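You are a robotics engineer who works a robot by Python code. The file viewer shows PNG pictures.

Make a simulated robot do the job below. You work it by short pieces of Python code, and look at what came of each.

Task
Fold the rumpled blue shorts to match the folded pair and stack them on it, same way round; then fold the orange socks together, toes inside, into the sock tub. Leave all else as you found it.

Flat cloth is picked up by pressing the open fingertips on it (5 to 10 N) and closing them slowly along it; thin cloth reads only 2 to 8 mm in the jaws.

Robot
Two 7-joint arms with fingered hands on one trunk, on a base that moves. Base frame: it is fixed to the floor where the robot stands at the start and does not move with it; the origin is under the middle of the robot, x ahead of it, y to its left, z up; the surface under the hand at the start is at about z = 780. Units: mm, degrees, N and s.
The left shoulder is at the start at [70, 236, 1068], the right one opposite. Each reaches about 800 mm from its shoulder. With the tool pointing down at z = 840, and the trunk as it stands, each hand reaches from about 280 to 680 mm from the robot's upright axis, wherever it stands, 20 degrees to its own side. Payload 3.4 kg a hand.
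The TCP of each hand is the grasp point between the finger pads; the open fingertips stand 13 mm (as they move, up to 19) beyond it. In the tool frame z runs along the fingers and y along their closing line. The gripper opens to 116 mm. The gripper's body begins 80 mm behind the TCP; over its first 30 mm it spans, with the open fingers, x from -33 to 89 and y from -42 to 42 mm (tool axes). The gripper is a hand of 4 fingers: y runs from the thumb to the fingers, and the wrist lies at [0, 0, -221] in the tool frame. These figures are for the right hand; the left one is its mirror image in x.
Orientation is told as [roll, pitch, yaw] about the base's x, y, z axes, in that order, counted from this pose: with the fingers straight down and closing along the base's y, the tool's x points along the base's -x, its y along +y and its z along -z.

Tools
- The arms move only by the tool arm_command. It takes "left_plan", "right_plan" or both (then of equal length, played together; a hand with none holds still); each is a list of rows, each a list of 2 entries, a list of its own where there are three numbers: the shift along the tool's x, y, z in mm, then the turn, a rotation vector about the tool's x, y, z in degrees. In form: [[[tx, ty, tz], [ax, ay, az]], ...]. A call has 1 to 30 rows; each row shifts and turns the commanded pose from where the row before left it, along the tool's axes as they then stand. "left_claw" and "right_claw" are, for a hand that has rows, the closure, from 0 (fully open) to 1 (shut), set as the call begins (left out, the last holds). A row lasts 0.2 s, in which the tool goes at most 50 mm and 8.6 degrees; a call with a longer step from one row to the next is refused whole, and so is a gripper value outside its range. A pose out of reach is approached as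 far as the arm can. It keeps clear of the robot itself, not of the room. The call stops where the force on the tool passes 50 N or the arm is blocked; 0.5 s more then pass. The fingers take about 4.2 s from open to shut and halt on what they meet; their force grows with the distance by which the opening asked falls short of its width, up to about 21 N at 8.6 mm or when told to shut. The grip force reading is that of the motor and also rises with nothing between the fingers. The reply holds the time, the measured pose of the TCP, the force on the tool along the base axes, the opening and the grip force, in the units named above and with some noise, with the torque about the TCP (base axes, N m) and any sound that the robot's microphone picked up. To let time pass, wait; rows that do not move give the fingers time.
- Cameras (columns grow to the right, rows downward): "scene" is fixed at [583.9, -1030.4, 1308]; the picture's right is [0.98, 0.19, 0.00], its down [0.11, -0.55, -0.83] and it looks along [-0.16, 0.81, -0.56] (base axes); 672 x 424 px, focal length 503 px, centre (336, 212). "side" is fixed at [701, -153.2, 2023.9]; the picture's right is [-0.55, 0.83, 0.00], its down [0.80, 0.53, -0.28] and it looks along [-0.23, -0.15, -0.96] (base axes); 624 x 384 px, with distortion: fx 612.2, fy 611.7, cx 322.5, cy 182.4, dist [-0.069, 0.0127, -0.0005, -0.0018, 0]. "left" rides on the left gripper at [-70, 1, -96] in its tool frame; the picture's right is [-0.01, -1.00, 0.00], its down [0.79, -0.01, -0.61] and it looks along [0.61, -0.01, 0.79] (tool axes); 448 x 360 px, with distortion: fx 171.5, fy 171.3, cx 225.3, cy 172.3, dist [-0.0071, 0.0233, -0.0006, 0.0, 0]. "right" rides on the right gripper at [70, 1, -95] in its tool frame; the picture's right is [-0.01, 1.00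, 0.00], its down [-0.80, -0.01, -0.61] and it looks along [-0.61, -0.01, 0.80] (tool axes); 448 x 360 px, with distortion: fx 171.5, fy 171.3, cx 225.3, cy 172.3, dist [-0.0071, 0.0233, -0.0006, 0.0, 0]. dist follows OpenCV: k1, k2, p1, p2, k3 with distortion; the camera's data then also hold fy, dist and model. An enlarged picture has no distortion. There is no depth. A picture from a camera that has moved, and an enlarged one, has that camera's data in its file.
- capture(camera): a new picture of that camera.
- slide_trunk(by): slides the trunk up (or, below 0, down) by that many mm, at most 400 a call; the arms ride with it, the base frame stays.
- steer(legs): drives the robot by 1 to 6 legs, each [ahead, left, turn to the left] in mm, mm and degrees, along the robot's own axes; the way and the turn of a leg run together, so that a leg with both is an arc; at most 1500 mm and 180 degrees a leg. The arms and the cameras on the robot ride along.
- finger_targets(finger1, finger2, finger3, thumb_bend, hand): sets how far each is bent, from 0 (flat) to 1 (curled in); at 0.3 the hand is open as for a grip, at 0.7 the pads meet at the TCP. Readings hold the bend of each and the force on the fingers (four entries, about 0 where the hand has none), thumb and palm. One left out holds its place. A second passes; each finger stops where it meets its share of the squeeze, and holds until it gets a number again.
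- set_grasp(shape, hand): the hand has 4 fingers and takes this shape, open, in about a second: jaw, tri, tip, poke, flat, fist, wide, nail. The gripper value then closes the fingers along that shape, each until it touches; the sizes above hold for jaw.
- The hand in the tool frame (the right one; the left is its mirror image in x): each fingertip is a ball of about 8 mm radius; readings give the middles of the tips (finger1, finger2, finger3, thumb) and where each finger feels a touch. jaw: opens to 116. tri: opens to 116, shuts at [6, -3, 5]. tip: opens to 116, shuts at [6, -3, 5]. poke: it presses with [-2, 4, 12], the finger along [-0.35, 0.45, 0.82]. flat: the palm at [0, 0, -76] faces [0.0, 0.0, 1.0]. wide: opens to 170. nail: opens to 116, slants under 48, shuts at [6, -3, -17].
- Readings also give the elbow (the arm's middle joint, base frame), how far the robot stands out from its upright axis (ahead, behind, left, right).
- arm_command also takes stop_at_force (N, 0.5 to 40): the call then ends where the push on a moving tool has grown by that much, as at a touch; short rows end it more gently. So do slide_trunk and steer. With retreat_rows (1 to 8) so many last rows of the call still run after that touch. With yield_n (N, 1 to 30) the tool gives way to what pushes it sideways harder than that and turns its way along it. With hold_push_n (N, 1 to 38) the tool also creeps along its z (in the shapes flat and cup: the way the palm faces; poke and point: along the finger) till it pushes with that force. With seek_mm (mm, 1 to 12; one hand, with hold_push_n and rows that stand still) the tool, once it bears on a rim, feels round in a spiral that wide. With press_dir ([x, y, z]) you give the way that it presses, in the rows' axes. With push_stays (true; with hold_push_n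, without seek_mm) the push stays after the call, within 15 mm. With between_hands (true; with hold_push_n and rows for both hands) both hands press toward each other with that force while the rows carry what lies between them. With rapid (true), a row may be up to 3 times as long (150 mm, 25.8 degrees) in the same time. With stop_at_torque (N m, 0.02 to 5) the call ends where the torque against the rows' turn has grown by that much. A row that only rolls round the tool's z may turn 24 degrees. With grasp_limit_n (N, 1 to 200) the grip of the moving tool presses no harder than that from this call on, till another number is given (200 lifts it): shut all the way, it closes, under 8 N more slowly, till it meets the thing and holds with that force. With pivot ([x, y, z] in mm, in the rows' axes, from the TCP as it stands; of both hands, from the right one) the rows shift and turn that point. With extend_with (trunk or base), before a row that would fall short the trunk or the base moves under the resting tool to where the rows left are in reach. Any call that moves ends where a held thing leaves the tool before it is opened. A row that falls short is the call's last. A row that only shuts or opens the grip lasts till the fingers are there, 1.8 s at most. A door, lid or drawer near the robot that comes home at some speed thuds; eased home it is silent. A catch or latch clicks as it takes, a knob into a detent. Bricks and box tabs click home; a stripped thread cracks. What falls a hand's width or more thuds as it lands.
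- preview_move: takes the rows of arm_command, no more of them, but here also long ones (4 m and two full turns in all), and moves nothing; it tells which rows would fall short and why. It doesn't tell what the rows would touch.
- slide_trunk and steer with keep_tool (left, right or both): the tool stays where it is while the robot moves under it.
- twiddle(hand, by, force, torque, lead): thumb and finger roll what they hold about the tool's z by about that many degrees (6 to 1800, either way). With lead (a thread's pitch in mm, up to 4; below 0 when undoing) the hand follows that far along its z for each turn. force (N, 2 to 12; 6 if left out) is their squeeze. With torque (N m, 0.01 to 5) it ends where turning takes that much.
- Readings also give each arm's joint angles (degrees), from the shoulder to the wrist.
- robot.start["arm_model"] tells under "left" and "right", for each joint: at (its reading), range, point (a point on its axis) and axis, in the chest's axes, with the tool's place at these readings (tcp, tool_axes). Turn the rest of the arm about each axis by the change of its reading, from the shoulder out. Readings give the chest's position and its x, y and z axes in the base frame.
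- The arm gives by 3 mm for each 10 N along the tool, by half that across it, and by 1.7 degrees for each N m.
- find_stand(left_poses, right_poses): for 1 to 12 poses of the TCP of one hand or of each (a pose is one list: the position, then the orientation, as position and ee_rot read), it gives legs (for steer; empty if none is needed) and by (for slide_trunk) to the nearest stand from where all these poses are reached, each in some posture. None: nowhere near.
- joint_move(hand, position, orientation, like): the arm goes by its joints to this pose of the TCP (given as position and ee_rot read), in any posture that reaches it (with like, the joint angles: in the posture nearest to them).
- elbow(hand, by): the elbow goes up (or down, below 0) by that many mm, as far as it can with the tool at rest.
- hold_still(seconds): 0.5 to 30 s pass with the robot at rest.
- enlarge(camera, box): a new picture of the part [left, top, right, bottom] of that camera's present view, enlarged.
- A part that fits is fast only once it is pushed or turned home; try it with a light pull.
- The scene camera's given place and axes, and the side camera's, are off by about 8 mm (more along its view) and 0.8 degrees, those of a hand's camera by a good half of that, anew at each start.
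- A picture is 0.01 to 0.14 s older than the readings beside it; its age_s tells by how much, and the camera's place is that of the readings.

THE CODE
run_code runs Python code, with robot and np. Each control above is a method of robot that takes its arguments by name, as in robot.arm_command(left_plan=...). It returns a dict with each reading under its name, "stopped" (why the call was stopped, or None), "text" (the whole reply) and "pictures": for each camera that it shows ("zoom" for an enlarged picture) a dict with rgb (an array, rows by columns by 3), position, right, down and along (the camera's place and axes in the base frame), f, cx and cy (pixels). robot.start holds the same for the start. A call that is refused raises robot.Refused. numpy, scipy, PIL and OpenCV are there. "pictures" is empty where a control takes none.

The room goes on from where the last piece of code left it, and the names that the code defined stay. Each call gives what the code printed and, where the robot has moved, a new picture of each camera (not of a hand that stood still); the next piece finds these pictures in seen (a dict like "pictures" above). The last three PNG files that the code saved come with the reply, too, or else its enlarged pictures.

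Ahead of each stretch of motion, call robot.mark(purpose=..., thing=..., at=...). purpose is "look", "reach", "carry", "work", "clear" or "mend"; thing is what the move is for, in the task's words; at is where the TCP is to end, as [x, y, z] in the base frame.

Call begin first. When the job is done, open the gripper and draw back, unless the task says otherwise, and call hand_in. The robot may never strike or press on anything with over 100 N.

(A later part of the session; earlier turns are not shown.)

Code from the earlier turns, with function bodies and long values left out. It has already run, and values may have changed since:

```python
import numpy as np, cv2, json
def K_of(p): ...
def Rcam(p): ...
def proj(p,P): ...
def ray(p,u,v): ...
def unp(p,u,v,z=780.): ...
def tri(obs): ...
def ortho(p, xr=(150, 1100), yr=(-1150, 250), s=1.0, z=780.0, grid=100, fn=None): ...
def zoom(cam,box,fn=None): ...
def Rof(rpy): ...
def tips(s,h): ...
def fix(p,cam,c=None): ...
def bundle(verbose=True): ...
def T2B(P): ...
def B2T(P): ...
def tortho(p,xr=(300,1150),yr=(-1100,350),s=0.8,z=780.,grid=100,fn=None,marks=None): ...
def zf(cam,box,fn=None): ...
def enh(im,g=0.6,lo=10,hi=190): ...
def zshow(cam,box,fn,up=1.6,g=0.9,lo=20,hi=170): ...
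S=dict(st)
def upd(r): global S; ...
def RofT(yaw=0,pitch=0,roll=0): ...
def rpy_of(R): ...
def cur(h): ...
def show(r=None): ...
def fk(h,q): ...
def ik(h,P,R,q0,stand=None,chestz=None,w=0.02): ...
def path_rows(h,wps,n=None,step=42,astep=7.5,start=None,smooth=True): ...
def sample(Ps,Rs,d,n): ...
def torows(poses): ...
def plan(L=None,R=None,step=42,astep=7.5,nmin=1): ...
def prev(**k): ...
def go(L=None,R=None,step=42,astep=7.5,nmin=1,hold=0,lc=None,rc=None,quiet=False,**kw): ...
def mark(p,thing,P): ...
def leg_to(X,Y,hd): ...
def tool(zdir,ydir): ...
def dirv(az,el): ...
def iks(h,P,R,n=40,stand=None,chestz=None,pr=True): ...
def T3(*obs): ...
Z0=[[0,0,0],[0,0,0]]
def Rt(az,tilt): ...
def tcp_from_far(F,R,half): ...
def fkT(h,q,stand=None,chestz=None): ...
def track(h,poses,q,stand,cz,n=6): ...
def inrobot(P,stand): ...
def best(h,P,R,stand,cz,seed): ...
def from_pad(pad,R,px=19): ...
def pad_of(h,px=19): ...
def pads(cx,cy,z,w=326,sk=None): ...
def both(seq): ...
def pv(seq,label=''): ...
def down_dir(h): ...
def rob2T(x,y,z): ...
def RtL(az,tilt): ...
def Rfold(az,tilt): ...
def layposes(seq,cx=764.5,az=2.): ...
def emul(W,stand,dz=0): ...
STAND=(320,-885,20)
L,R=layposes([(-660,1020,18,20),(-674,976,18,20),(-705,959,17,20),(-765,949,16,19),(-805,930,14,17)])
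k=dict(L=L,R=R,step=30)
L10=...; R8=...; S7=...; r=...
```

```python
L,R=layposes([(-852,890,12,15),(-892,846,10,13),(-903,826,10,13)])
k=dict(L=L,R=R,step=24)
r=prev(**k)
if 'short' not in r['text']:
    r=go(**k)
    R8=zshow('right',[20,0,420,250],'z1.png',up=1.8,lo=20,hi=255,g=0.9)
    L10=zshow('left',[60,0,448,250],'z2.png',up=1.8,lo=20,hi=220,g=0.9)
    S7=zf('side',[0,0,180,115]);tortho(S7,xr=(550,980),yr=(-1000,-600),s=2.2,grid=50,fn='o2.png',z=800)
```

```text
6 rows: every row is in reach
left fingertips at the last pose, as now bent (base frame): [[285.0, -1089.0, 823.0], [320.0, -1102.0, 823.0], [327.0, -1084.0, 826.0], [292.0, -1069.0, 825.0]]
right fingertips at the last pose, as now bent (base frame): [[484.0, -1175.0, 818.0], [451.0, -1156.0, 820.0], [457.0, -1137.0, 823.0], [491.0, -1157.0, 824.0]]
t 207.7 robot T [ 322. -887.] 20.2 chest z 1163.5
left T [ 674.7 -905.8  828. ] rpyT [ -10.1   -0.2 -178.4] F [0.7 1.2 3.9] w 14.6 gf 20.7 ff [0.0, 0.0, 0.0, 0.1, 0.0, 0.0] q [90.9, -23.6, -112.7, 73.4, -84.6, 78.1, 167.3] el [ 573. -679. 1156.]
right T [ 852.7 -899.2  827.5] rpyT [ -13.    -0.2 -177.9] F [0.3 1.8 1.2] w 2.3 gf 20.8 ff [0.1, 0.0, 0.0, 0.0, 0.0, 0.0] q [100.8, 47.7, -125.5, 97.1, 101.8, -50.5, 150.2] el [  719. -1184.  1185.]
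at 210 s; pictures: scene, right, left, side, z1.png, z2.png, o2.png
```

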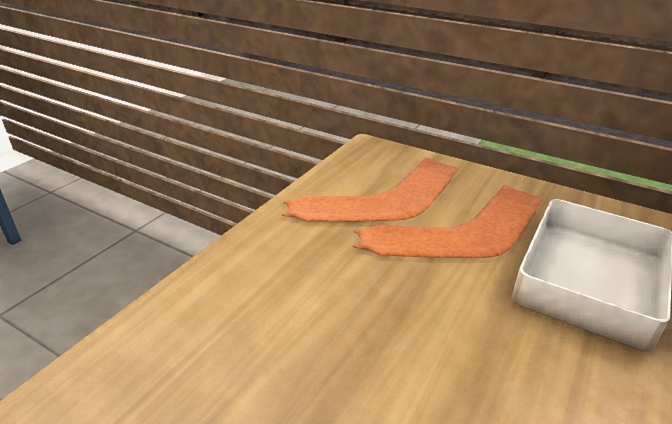

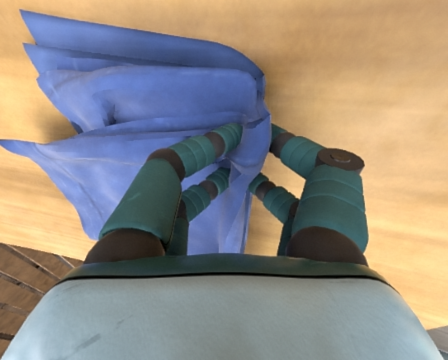

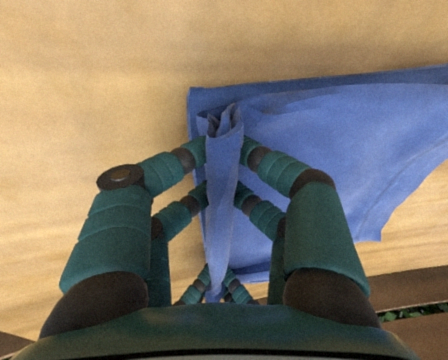

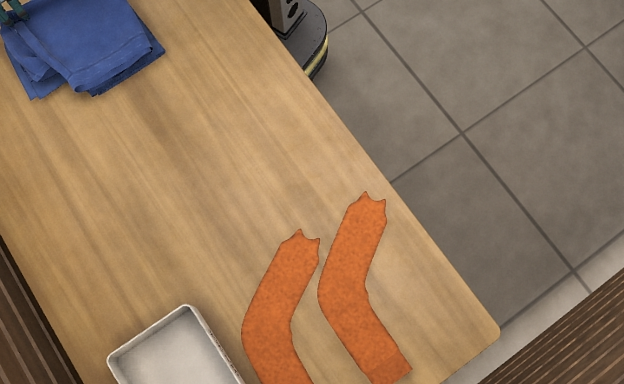

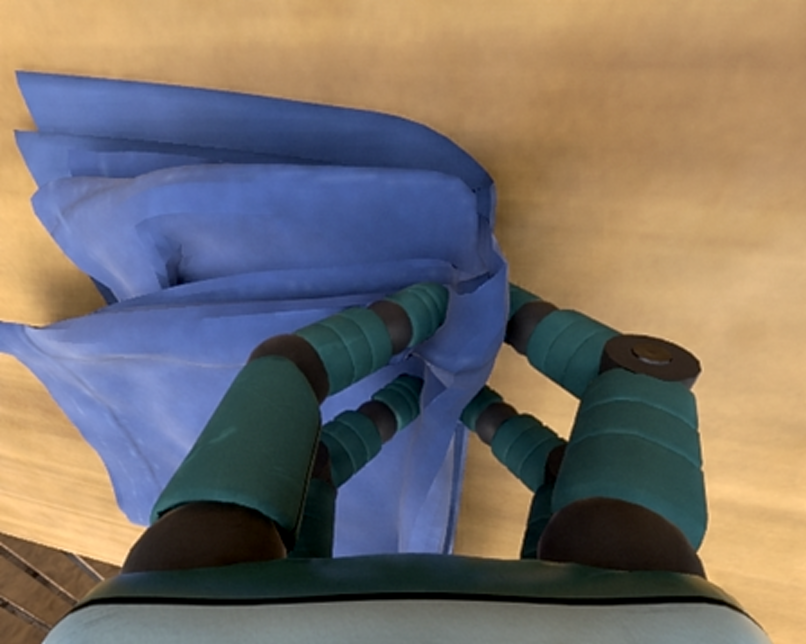

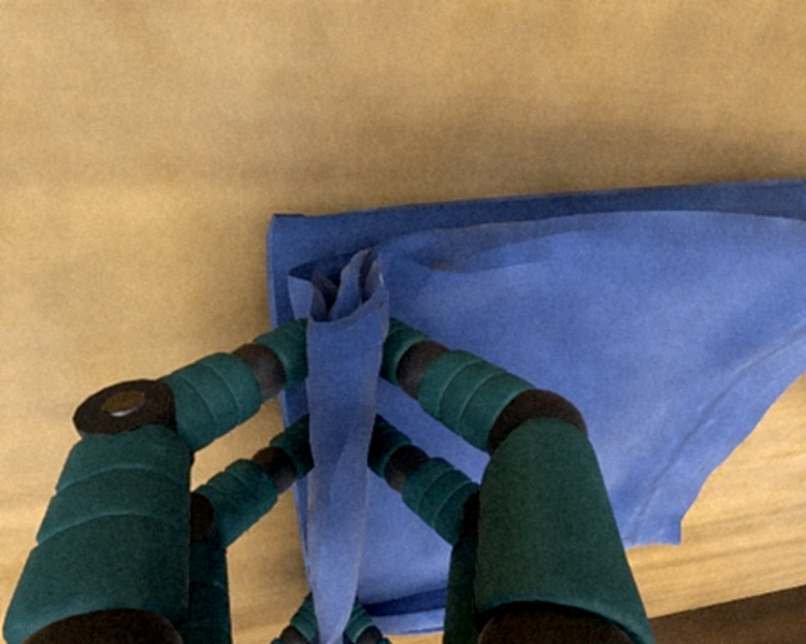

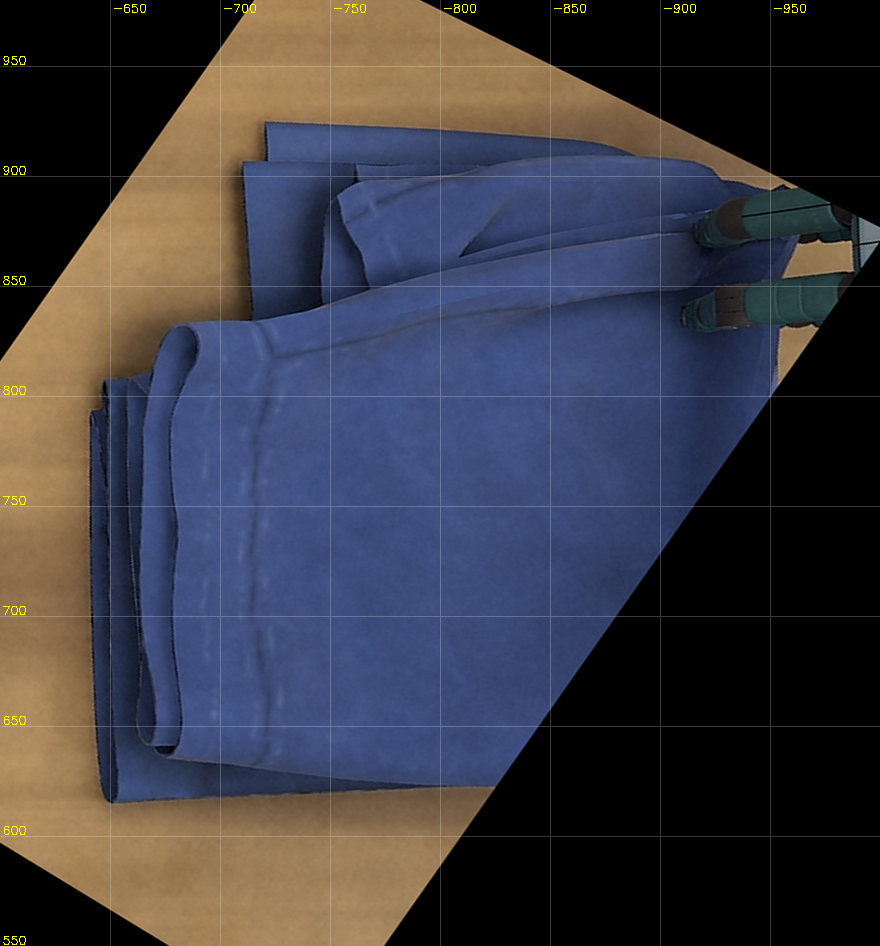

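```python
pl=B2T(cur('left')[0]);pr=B2T(cur('right')[0])
k1=dict(L=[(pl+[0,-3,7],None),(pl+[0,-10,9],None)],R=[(pr+[0,-3,7],None),(pr+[0,-12,9],None)],nmin=6)
r=prev(L=k1['L']+[(pl+[0,-14,35],None),(pl+[-10,10,95],None)],R=k1['R']+[(pr+[0,-16,35],None),(pr+[-10,10,95],None)],step=15)
mark('clear','stacked shorts',pr+[-10,10,95])
r=go(**k1,lc=0.56,rc=0.6,hold=2)
r=go(L=[(pl+[0,-12,35],None),(pl+[-10,20,100],Rfold(-3,3))],R=[(pr+[0,-16,35],None),(pr+[-10,20,100],Rfold(2,5))],step=22)
R8=zshow('right',[60,0,400,250],'z1.png',up=1.8,lo=20,hi=255,g=0.9)
L10=zshow('left',[80,0,420,250],'z2.png',up=1.8,lo=20,hi=220,g=0.9)
S7=zf('side',[0,0,180,115]);tortho(S7,xr=(550,980),yr=(-1000,-600),s=2.2,grid=50,fn='o2.png',z=800)
```

```text
8 rows: every row is in reach
left fingertips at the last pose, as now bent (base frame): [[279.0, -1075.0, 918.0], [314.0, -1089.0, 918.0], [321.0, -1070.0, 921.0], [286.0, -1056.0, 920.0]]
right fingertips at the last pose, as now bent (base frame): [[479.0, -1161.0, 913.0], [445.0, -1143.0, 914.0], [451.0, -1124.0, 919.0], [485.0, -1143.0, 919.0]]
t 216.4 robot T [ 322. -887.] 20.2 chest z 1165.0
left T [ 675.  -915.3  835.2] rpyT [-1.000e+01 -1.000e-01 -1.784e+02] F [ 0.  -0.9  0.2] w 40.5 gf 0.4 ff [0.0, 0.0, 0.0, 0.0, 0.1, 0.0] q [86.1, -23.2, -107.8, 72.2, -90.7, 83.1, 167.5] el [ 572. -678. 1140.]
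right T [ 853.2 -911.6  835.9] rpyT [ -13.    -0.3 -178. ] F [0.6 0.4 0. ] w 46.4 gf 0.0 ff [0.0, 0.0, 0.0, 0.0, 0.0, 0.0] q [102.1, 50.2, -125.7, 98.8, 101.7, -51.7, 149.4] el [  714. -1196.  1189.]
t 218.6 robot T [ 322. -887.] 20.2 chest z 1164.1
left T [ 664.7 -885.7  928.2] rpyT [ -2.9   0.2 177.2] F [-0.1 -0.6 -0.2] w 50.6 gf 0.0 ff [0.0, 0.0, 0.0, 0.1, 0.0, 0.1] q [95.2, -8.0, -96.2, 91.9, -86.1, 85.7, 166.2] el [ 574. -607. 1185.]
right T [ 842.4 -877.9  927. ] rpyT [  -4.8    0.2 -178.1] F [0.3 0.  0.3] w 46.3 gf 0.1 ff [0.0, 0.0, 0.0, 0.1, 0.0, 0.0] q [113.1, 42.1, -121.9, 99.9, 106.2, -67.4, 158.6] el [  718. -1162.  1236.]
at 219 s; pictures: scene, right, left, side, z1.png, z2.png, o2.png
```

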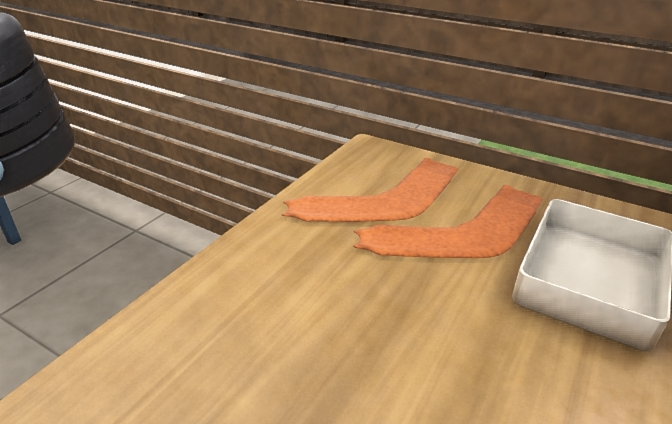

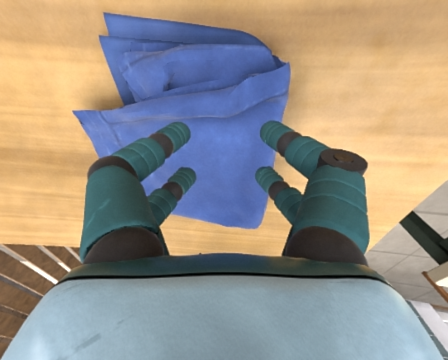

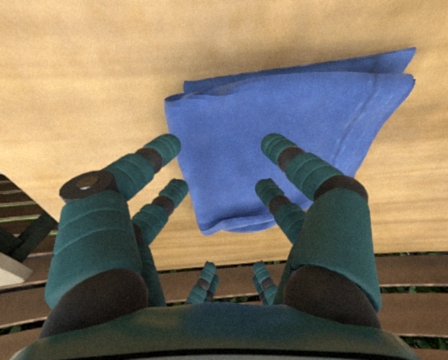

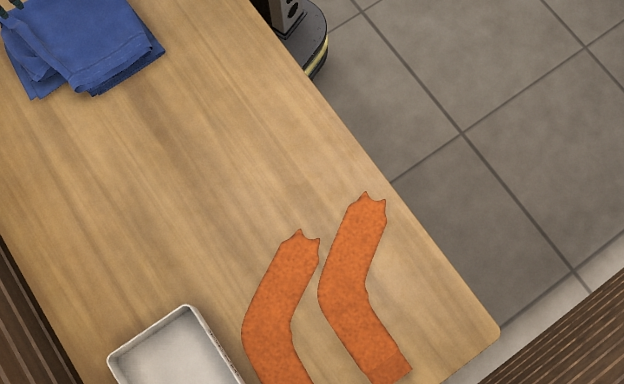

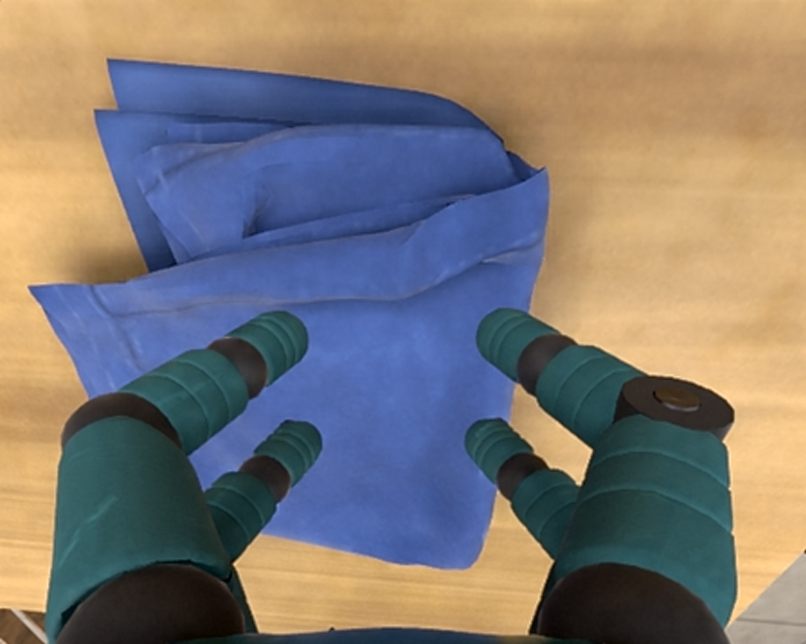

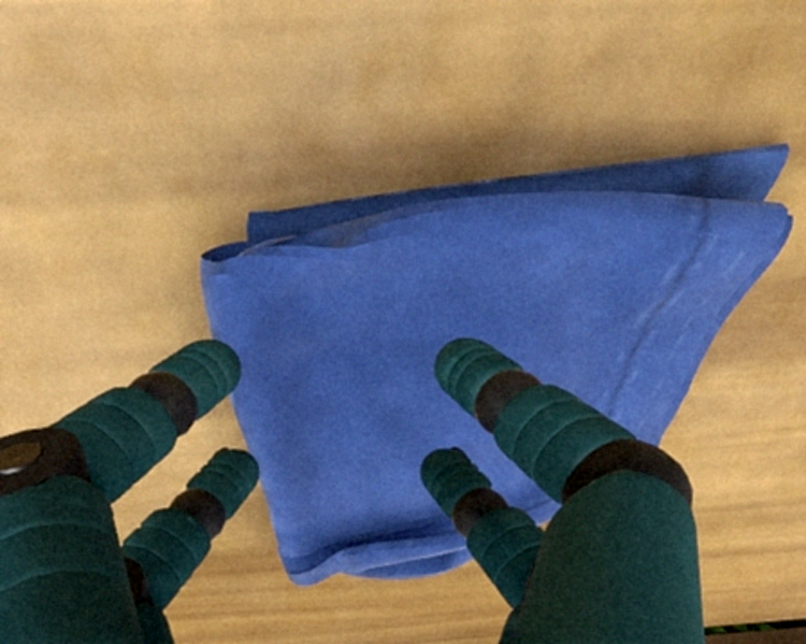

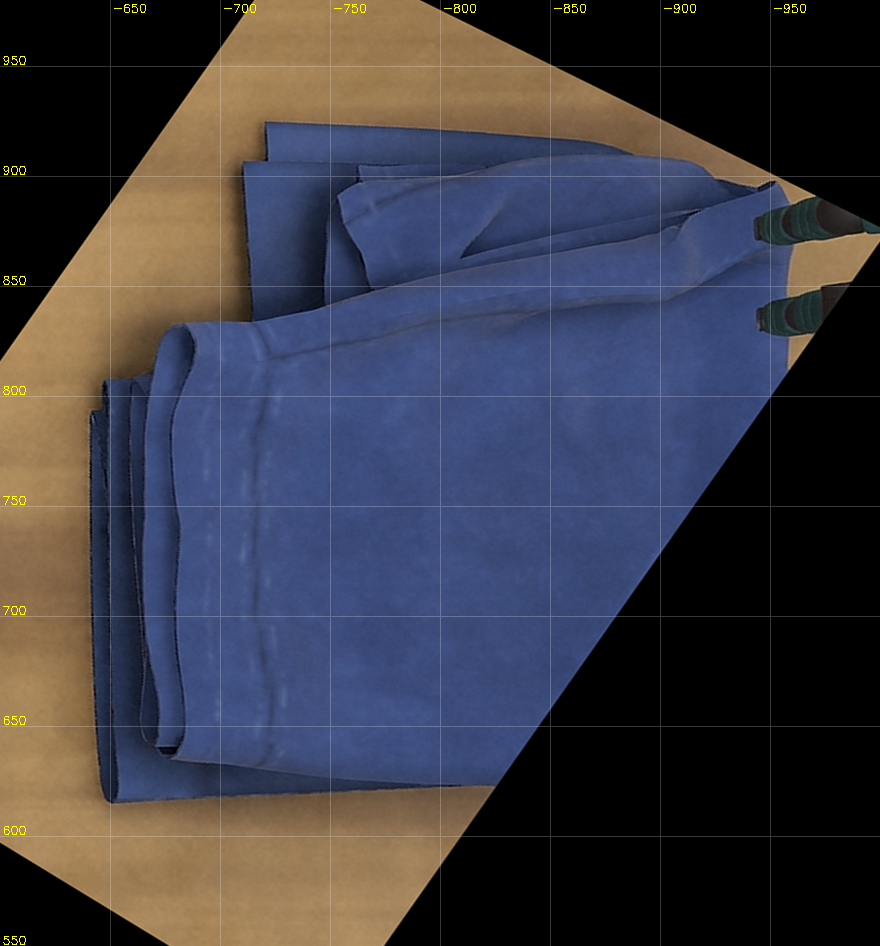

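```python
def px_from_ortho(p,X,Y,z): return proj(p,T2B([X,Y,z]))
def T3o(o,*obs):
    u,v=px_from_ortho(S7,*o);return T3((S7,u,v,1),*obs)
print('mine waist far');T3o((832,-683,800),(R8,30,286,1.8))
print('mine waist near');T3o((636,-676,800),(L10,783,206,1.8))
print('mine crease near');T3((L10,203,258,1.8),(R8,472,567,1.8))
print('mine crease far');T3((L10,298,583,1.8),(R8,545,170,1.8))
print('ref waist near');T3o((615,-651,800),(L10,787,147,1.8))
print('ref hem');T3o((925,-720,800),(R8,108,59,1.8))
print('ref crease near',B2T(unp(L10,248/1.8,213/1.8,797)).round())
Rz=zshow('right',[90,10,300,140],'z1.png',up=2.2,lo=20,hi=255,g=0.9)
Lz=zshow('left',[155,50,300,130],'z2.png',up=2.2,lo=10,hi=200,g=0.8)
Lz2=zshow('left',[300,35,430,130],'z3.png',up=2.2,lo=10,hi=200,g=0.8)
```

```text
mine waist far
[ 831.3 -671.8  816.8] [[-0.9, 1.1], [0.6, 0.9]]
mine waist near
[ 637.8 -668.3  812.2] [[-1.4, 0.7], [0.8, -1.3]]
mine crease near
[ 639.7 -937.7  834.1] [[2.6, -0.3], [1.4, 0.5]]
mine crease far
[ 894.9 -929.7  826.9] [[0.5, -0.2], [1.3, 0.1]]
ref waist near
[ 615.7 -658.   788.7] [[-2.0, 1.1], [1.2, -2.1]]
ref hem
[ 927.9 -731.9  782.1] [[0.4, -0.1], [-0.2, -0.5]]
ref crease near [ 630. -924.  797.]
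at 219 s; pictures: z1.png, z2.png, z3.png
```

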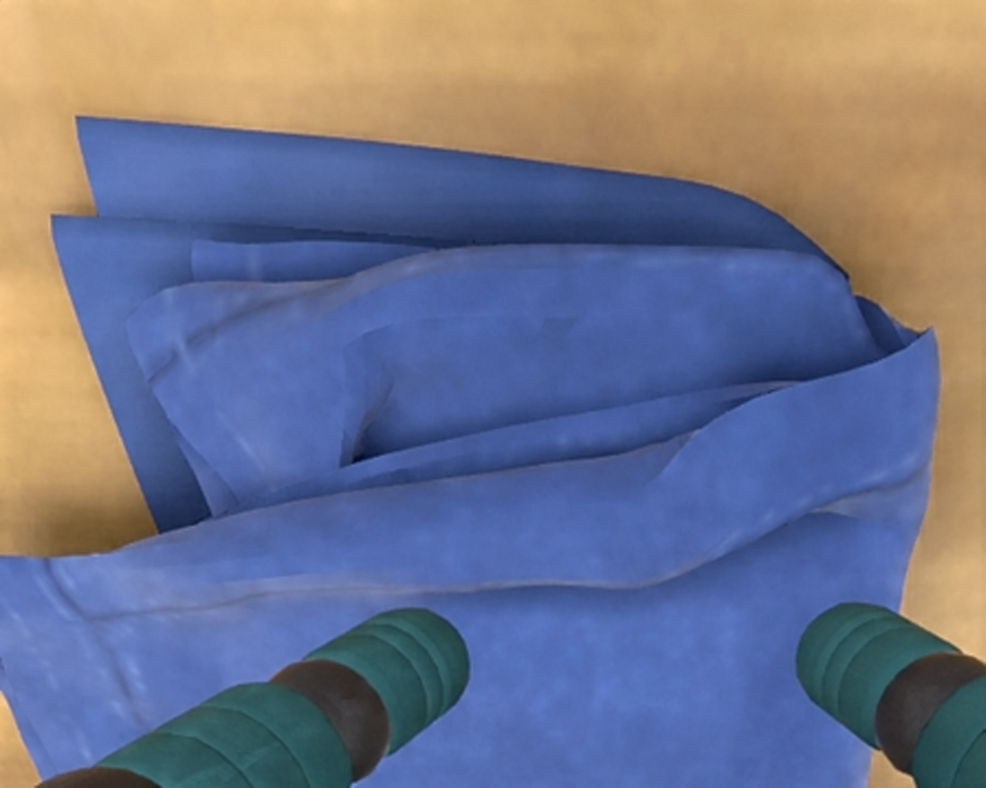

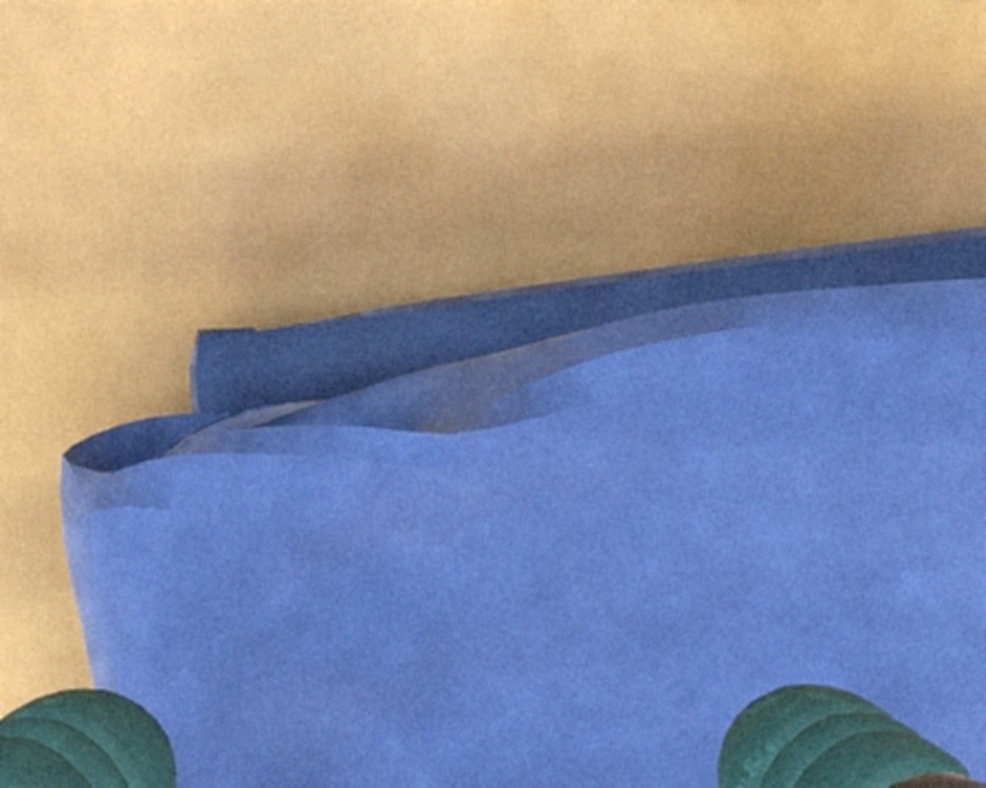

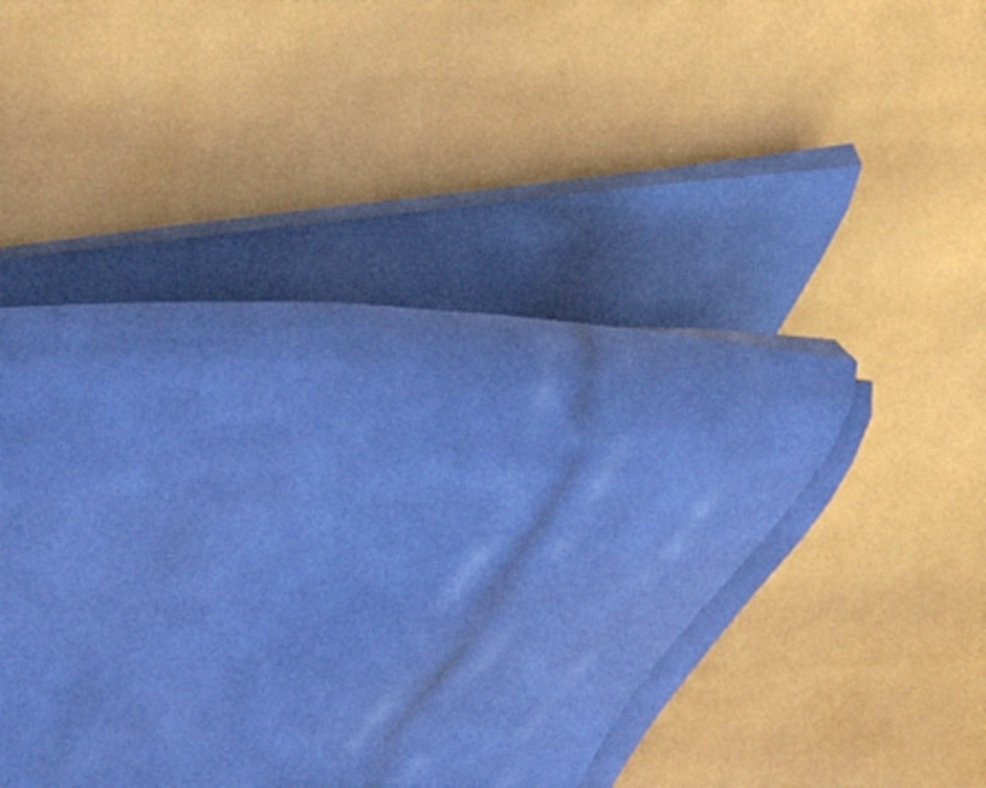

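```python
SS=zf('side',[220,175,440,384]);tortho(SS,xr=(380,900),yr=(-200,280),s=1.8,fn='o1.png',z=783,grid=50)
SC=zf('scene',[265,140,565,275]);tortho(SC,xr=(380,900),yr=(-200,280),s=1.8,fn='o2.png',z=783,grid=50)
sc=fix(seen['scene'],'scene');sd=fix(seen['side'],'side')
TB1=zshow('side',[95,295,255,384],'z1.png',up=1.3,lo=10,hi=220,g=0.9)
TB2=zf('scene',[500,185,672,360])
print('tub rim near-right',B2T(tri([(sd,187,305),(sc,519,272)])[0]).round(),'far-right',B2T(tri([(sd,108,358),(sc,665,319)])[0]).round())
for z in(860,870): print(z,[B2T(unp(sc,u,v,z)).round().tolist() for u,v in[(519,272),(665,319),(554,200),(672,224)]])
for z in (0,60): print('fence foot',z,B2T(unp(sd,560,332,z)).round(),B2T(unp(sc,100,192,z)).round())
```

```text
tub rim near-right [ 863. -132.  837.] far-right [1042. -132.  840.]
860 [[863.0, -164.0, 860.0], [1037.0, -159.0, 860.0], [866.0, 52.0, 860.0], [1036.0, 76.0, 860.0]]
870 [[865.0, -177.0, 870.0], [1034.0, -172.0, 870.0], [867.0, 34.0, 870.0], [1033.0, 57.0, 870.0]]
fence foot 0 [ 27. 478.   0.] [-1160.   478.     0.]
fence foot 60 [ 47. 467.  60.] [-1064.   422.    60.]
at 219 s; pictures: o1.png, o2.png, z1.png
```

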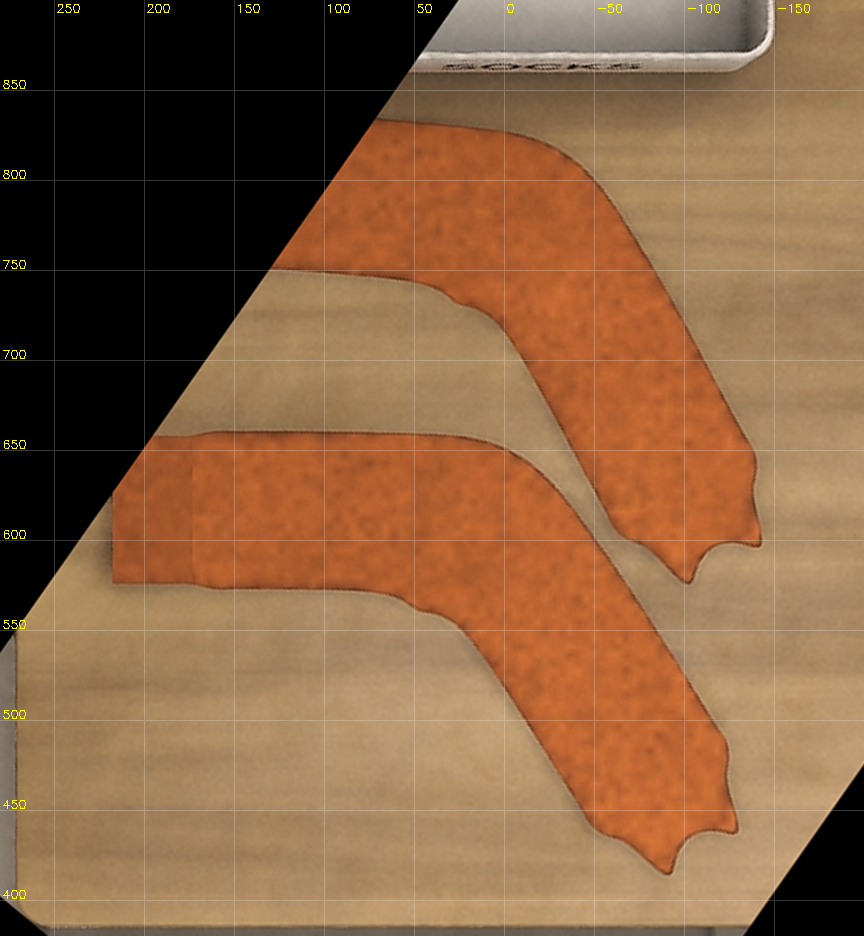

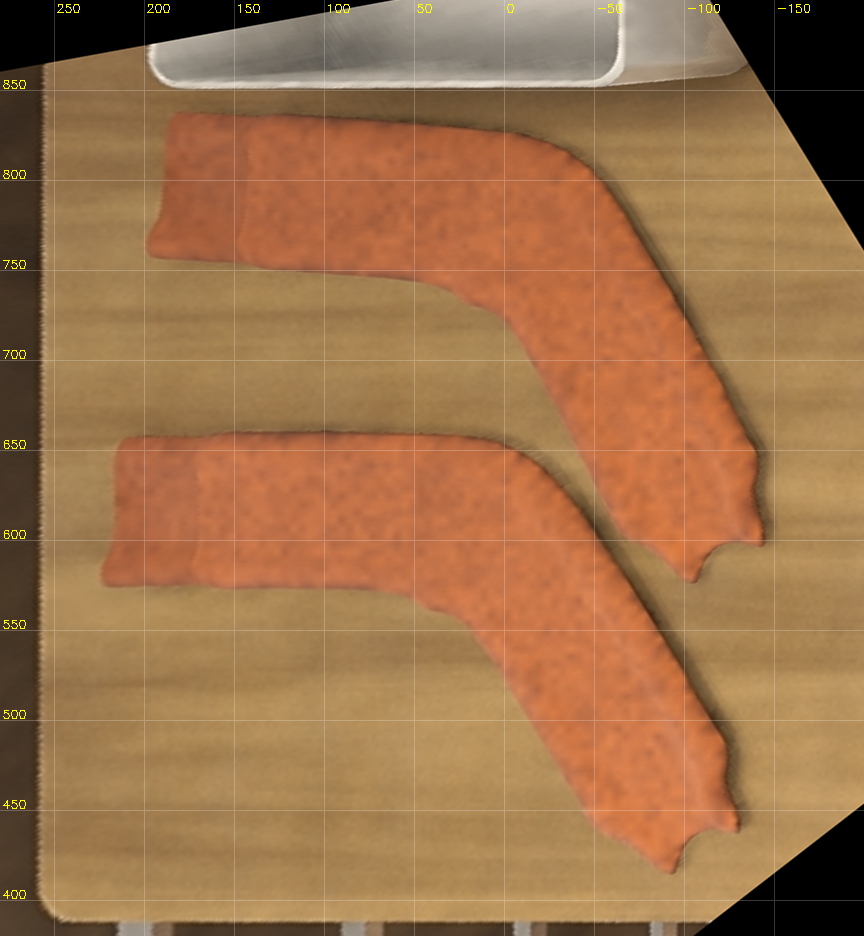

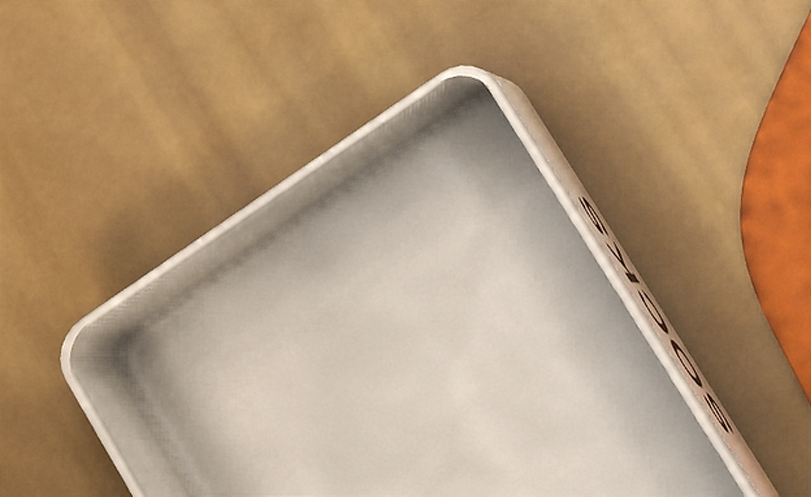

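```python
GL=np.array([797,185,806.]);GR=np.array([593,-119,806.])
mark('reach','far orange sock, cuff and toe',GR)
r=upd(robot.steer(legs=[leg_to(265,-150,5)]));show(r)
k=dict(L=[([700,20,925],RofT(170)),(GL+[-5,-10,55],Rt(-93.5,4)),(GL+[0,0,12],Rt(-93.5,4))],R=[([720,-215,915],RofT(-130)),(GR+[8,-6,55],Rt(30.5,4)),(GR+[0,0,12],Rt(30.5,4))],step=40,astep=8.2)
r=prev(**k)
for W_ in (k['L'][-1],): print(ik('left',*W_,np.array(S['left_joint angles']),w=0.05))
if 'short' not in r['text']:
    r=go(**k,lc=0.74,rc=0.74)
    tortho(fix(r['pictures']['left'],'left'),xr=(720,880),yr=(100,260),s=4,fn='o1.png',z=784,grid=20)
    tortho(fix(r['pictures']['right'],'right'),xr=(520,680),yr=(-190,-30),s=4,fn='o2.png',z=784,grid=20)
```

```text
t 222.8 robot T [ 260. -150.] 5.3 chest z 1164.1
left T [ 593.  -242.2  928.1] rpyT [-3.000e+00  1.000e-01  1.621e+02] F [-0.5 -0.2  0.1] w 50.6 gf 0.0 ff [0.0, 0.0, 0.1, 0.1, 0.0, 0.1] q [95.2, -8.1, -96.2, 91.8, -86.1, 85.7, 166.2] el [ 578.   52. 1185.]
right T [ 766.7 -280.8  926.9] rpyT [ -4.9   0.2 166.9] F [0.1 0.3 0.3] w 46.3 gf 0.1 ff [0.0, 0.1, 0.0, 0.1, 0.0, 0.0] q [113.1, 42.2, -121.9, 99.9, 106.2, -67.4, 158.6] el [ 572. -523. 1236.]
18 rows: every row is in reach
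left fingertips at the last pose, as now bent (base frame): [[780.0, -134.0, 815.0], [814.0, -150.0, 815.0], [842.0, -89.0, 810.0], [807.0, -74.0, 810.0]]
right fingertips at the last pose, as now bent (base frame): [[539.0, -300.0, 815.0], [546.0, -337.0, 815.0], [484.0, -347.0, 810.0], [478.0, -310.0, 810.0]]
(array([ 81.47112348,  40.87772961, -99.83676623,  65.26239993,
       -85.44408788,  72.21001157, 104.86693926]), np.float64(0.09074553437625937), array([ 514.26194388,  270.66923908, 1126.00488232]))
t 227.7 robot T [ 260. -150.] 5.3 chest z 1164.4
left T [797.8 185.9 816.7] rpyT [4.200e+00 1.000e-01 1.765e+02] F [-0.4 -0.5  0. ] w 30.1 gf 0.1 ff [0.1, 0.0, 0.0, 0.1, 0.1, 0.1] q [81.3, 41.4, -99.5, 66.0, -85.8, 72.1, 105.1] el [ 512.  273. 1126.]
right T [ 593.3 -118.8  817.2] rpyT [  3.9  -0.1 -59.6] F [0.3 0.3 0.3] w 29.3 gf 0.1 ff [0.0, 0.0, 0.0, 0.0, 0.0, 0.0] q [98.8, 12.6, -120.8, 115.0, 81.0, -59.5, 78.5] el [ 624. -387. 1192.]
Traceback (most recent call last):
  File "code79", line 10, in <module>
    tortho(fix(r['pictures']['left'],'left'),xr=(720,880),yr=(100,260),s=4,fn='o1.png',z=784,grid=20)
               ~~~~~~~~~~~~~^^^^^^^^
KeyError: 'left'
at 228 s; pictures: scene, right, left, side
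```

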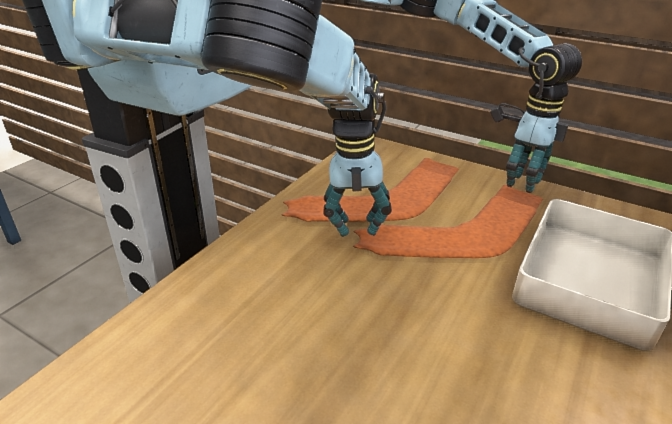

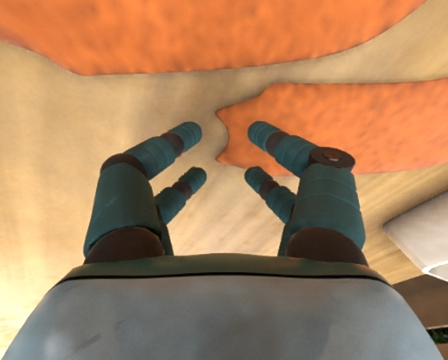

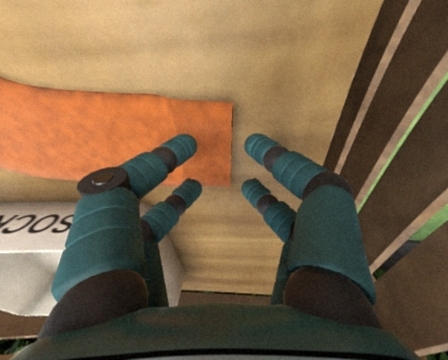

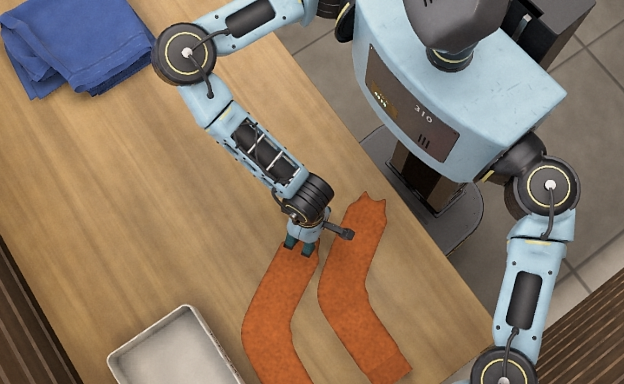

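```python
HL=zf('left',[130,70,310,215]);HR=zf('right',[150,60,330,205])
tortho(HL,xr=(720,880),yr=(100,260),s=4,fn='o1.png',z=784,grid=20,marks=B2T(tips(S,'left')))
tortho(HR,xr=(520,680),yr=(-190,-30),s=4,fn='o2.png',z=784,grid=20,marks=B2T(tips(S,'right')))
```

```text
at 228 s; pictures: o1.png, o2.png
```

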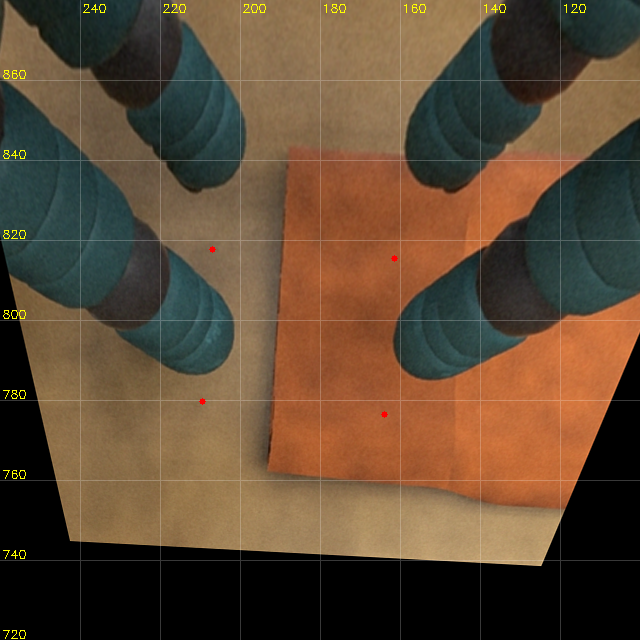

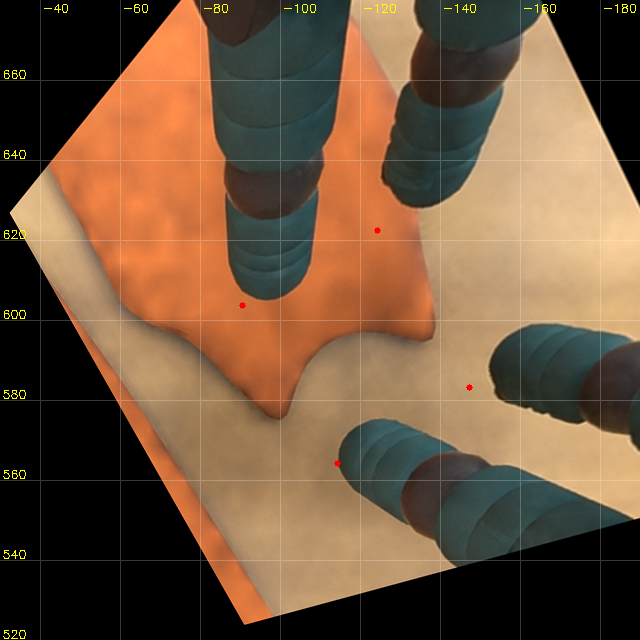

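```python
mark('work','pinch cuff and toe of the far sock',[594,-117,796])
r=go(L=[([800,185,802],Rt(-93.5,4))],R=[([594,-117,802],Rt(30.5,4))],step=10,quiet=True)
r=upd(robot.arm_command(left_plan=[Z0]*5,right_plan=[Z0]*5,hold_push_n=7));show(r)
r=upd(robot.arm_command(left_plan=[Z0]*6,right_plan=[Z0]*6,hold_push_n=7,left_claw=1.0,right_claw=1.0));show(r)
R8=zshow('right',[150,70,330,230],'z1.png',up=1.6,lo=20,hi=255,g=0.9)
L10=zshow('left',[130,70,310,230],'z2.png',up=1.6,lo=10,hi=200,g=0.8)
```

```text
t 230.0 robot T [ 260. -150.] 5.3 chest z 1164.8
left T [799.4 184.1 795.4] rpyT [3.900e+00 1.000e-01 1.764e+02] F [-0.3  1.   7.7] w 30.6 gf 0.2 ff [0.0, 0.0, 0.7, 0.0, 7.0, 0.0] q [78.8, 38.9, -99.7, 62.2, -86.1, 70.1, 103.8] el [ 517.  264. 1115.]
right T [ 593.7 -117.2  795.6] rpyT [  3.9  -0.1 -59.6] F [ 0.6 -1.2  8.5] w 29.5 gf 0.1 ff [0.0, 0.0, 2.1, 0.0, 5.8, 0.0] q [95.7, 11.2, -122.5, 112.1, 78.5, -58.1, 78.5] el [ 625. -380. 1177.]
t 233.1 robot T [ 260. -150.] 5.3 chest z 1164.6
left T [799.5 182.9 796. ] rpyT [  4.3   0.3 176.4] F [ 1.  -1.1  7.5] w 0.0 gf 20.9 ff [0.0, 0.0, 0.0, 0.0, 0.2, 0.1] q [78.8, 39.2, -99.5, 62.6, -85.9, 69.9, 103.8] el [ 516.  265. 1115.]
right T [ 594.6 -116.6  796. ] rpyT [  4.2   0.  -59.6] F [2.1 2.1 6.9] w 0.0 gf 20.6 ff [0.1, 0.1, 0.1, 0.0, 0.1, 0.1] q [95.8, 11.3, -122.4, 112.3, 78.0, -58.0, 78.8] el [ 625. -381. 1177.]
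at 235 s; pictures: scene, right, left, side, z1.png, z2.png
```

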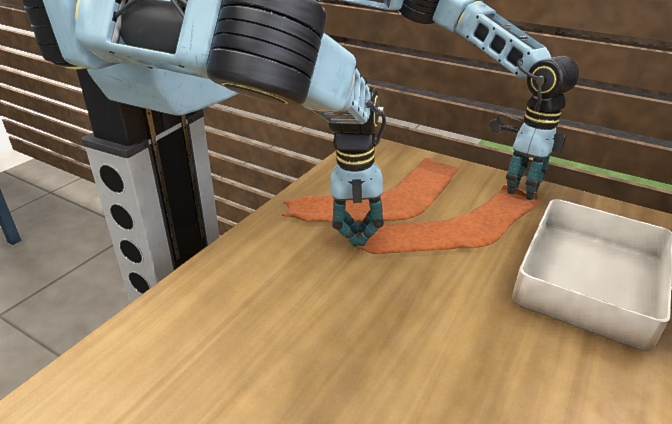

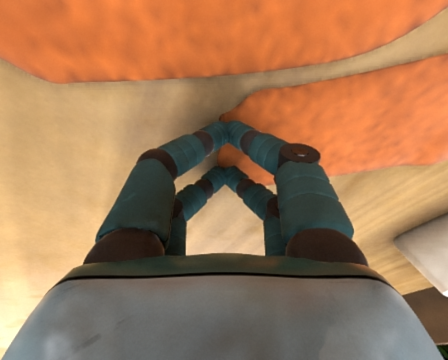

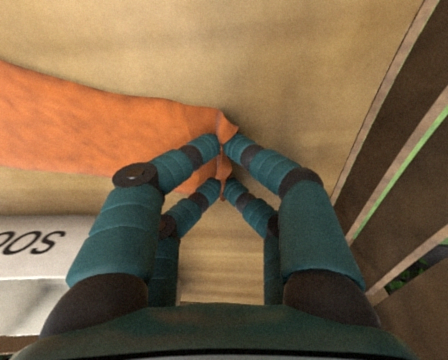

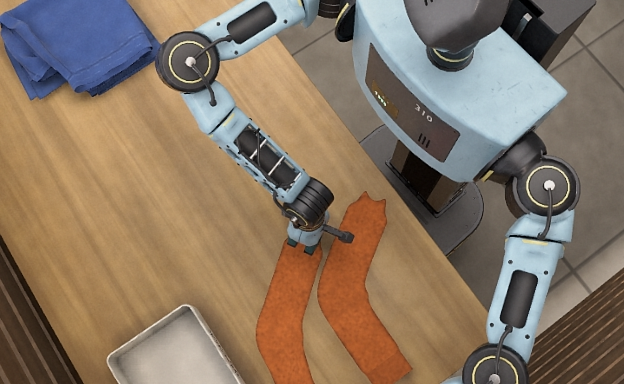

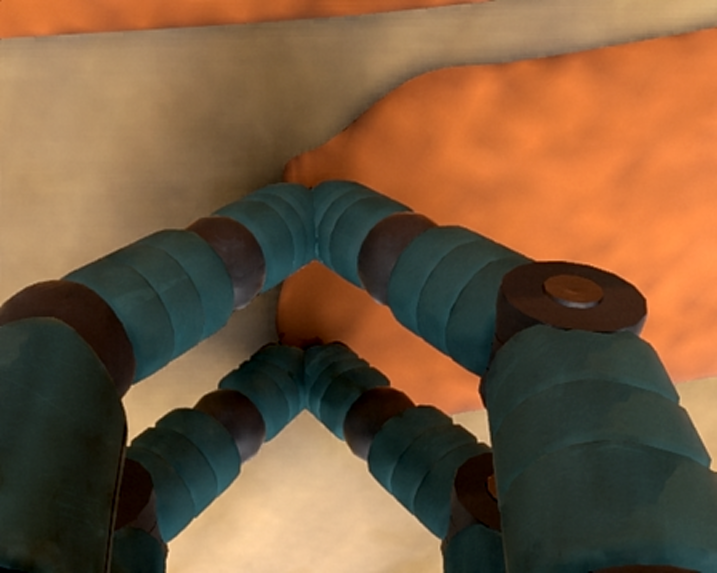

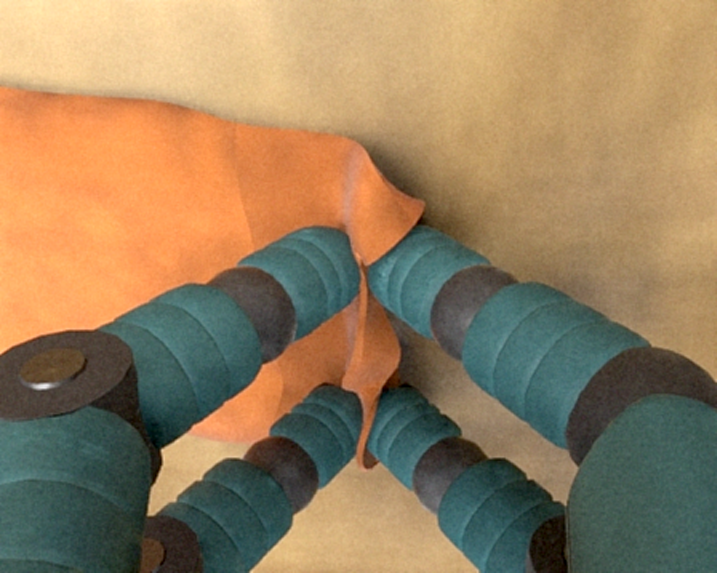

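```python
mark('carry','lift the far sock',[598,-110,830])
r=go(L=[([796,175,832],None)],R=[([599,-110,832],None)],step=14)
R8=zshow('right',[150,70,330,230],'z1.png',up=1.6,lo=20,hi=255,g=0.9)
```

```text
t 236.6 robot T [ 260. -150.] 5.3 chest z 1164.4
left T [796.3 175.8 828.6] rpyT [4.200e+00 1.000e-01 1.765e+02] F [-0.2 -0.1 -0.6] w 0.0 gf 21.1 ff [0.0, 0.1, 0.0, 0.0, 0.1, 0.0] q [82.4, 41.8, -98.9, 68.7, -86.3, 73.4, 107.5] el [ 512.  275. 1131.]
right T [ 598.8 -110.5  829.4] rpyT [  3.9  -0.1 -59.6] F [ 0.2  0.2 -0.5] w 0.0 gf 3.4 ff [0.0, 0.0, 0.1, 0.0, 0.0, 0.1] q [98.9, 12.4, -118.4, 113.7, 83.0, -61.5, 76.7] el [ 623. -385. 1193.]
at 237 s; pictures: scene, right, left, side, z1.png
```

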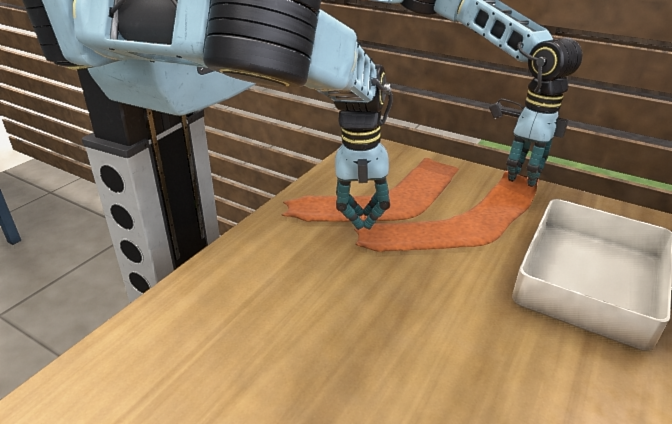

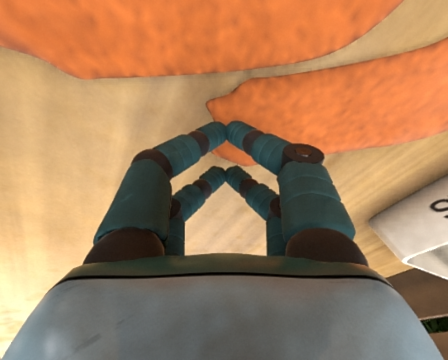

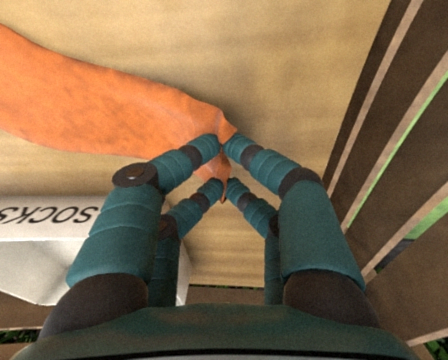

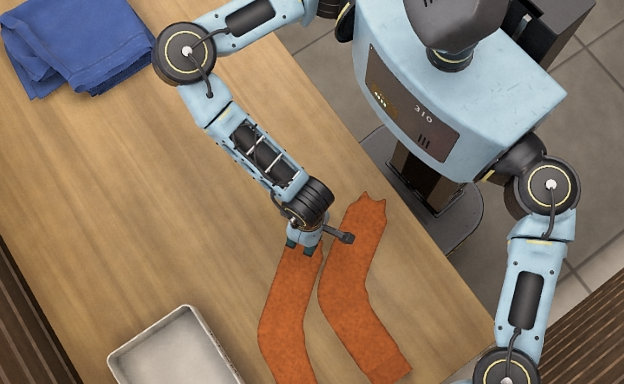

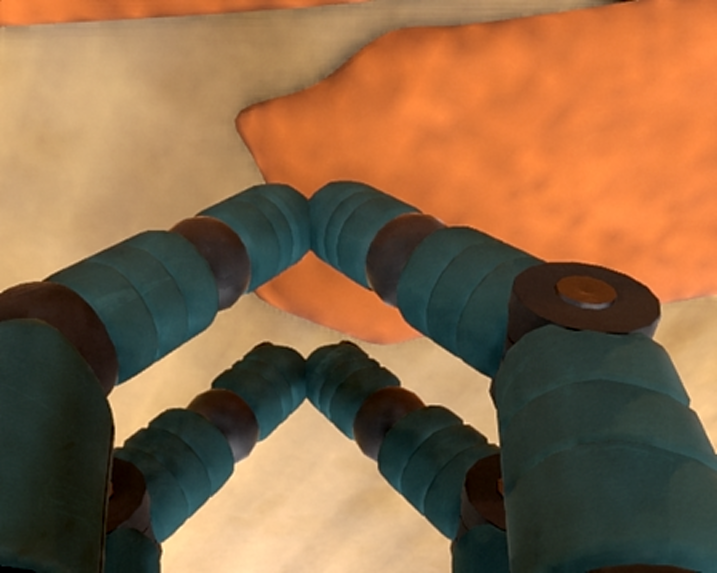

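```python
HR=zf('right',[170,40,350,185])
tortho(HR,xr=(530,720),yr=(-180,10),s=4,fn='o2.png',z=783,grid=20,marks=B2T(tips(S,'right')))
SC=zf('scene',[265,140,565,275]);tortho(SC,xr=(380,900),yr=(-200,280),s=1.6,fn='o1.png',z=783,grid=50)
```

```text
at 237 s; pictures: o2.png, o1.png
```

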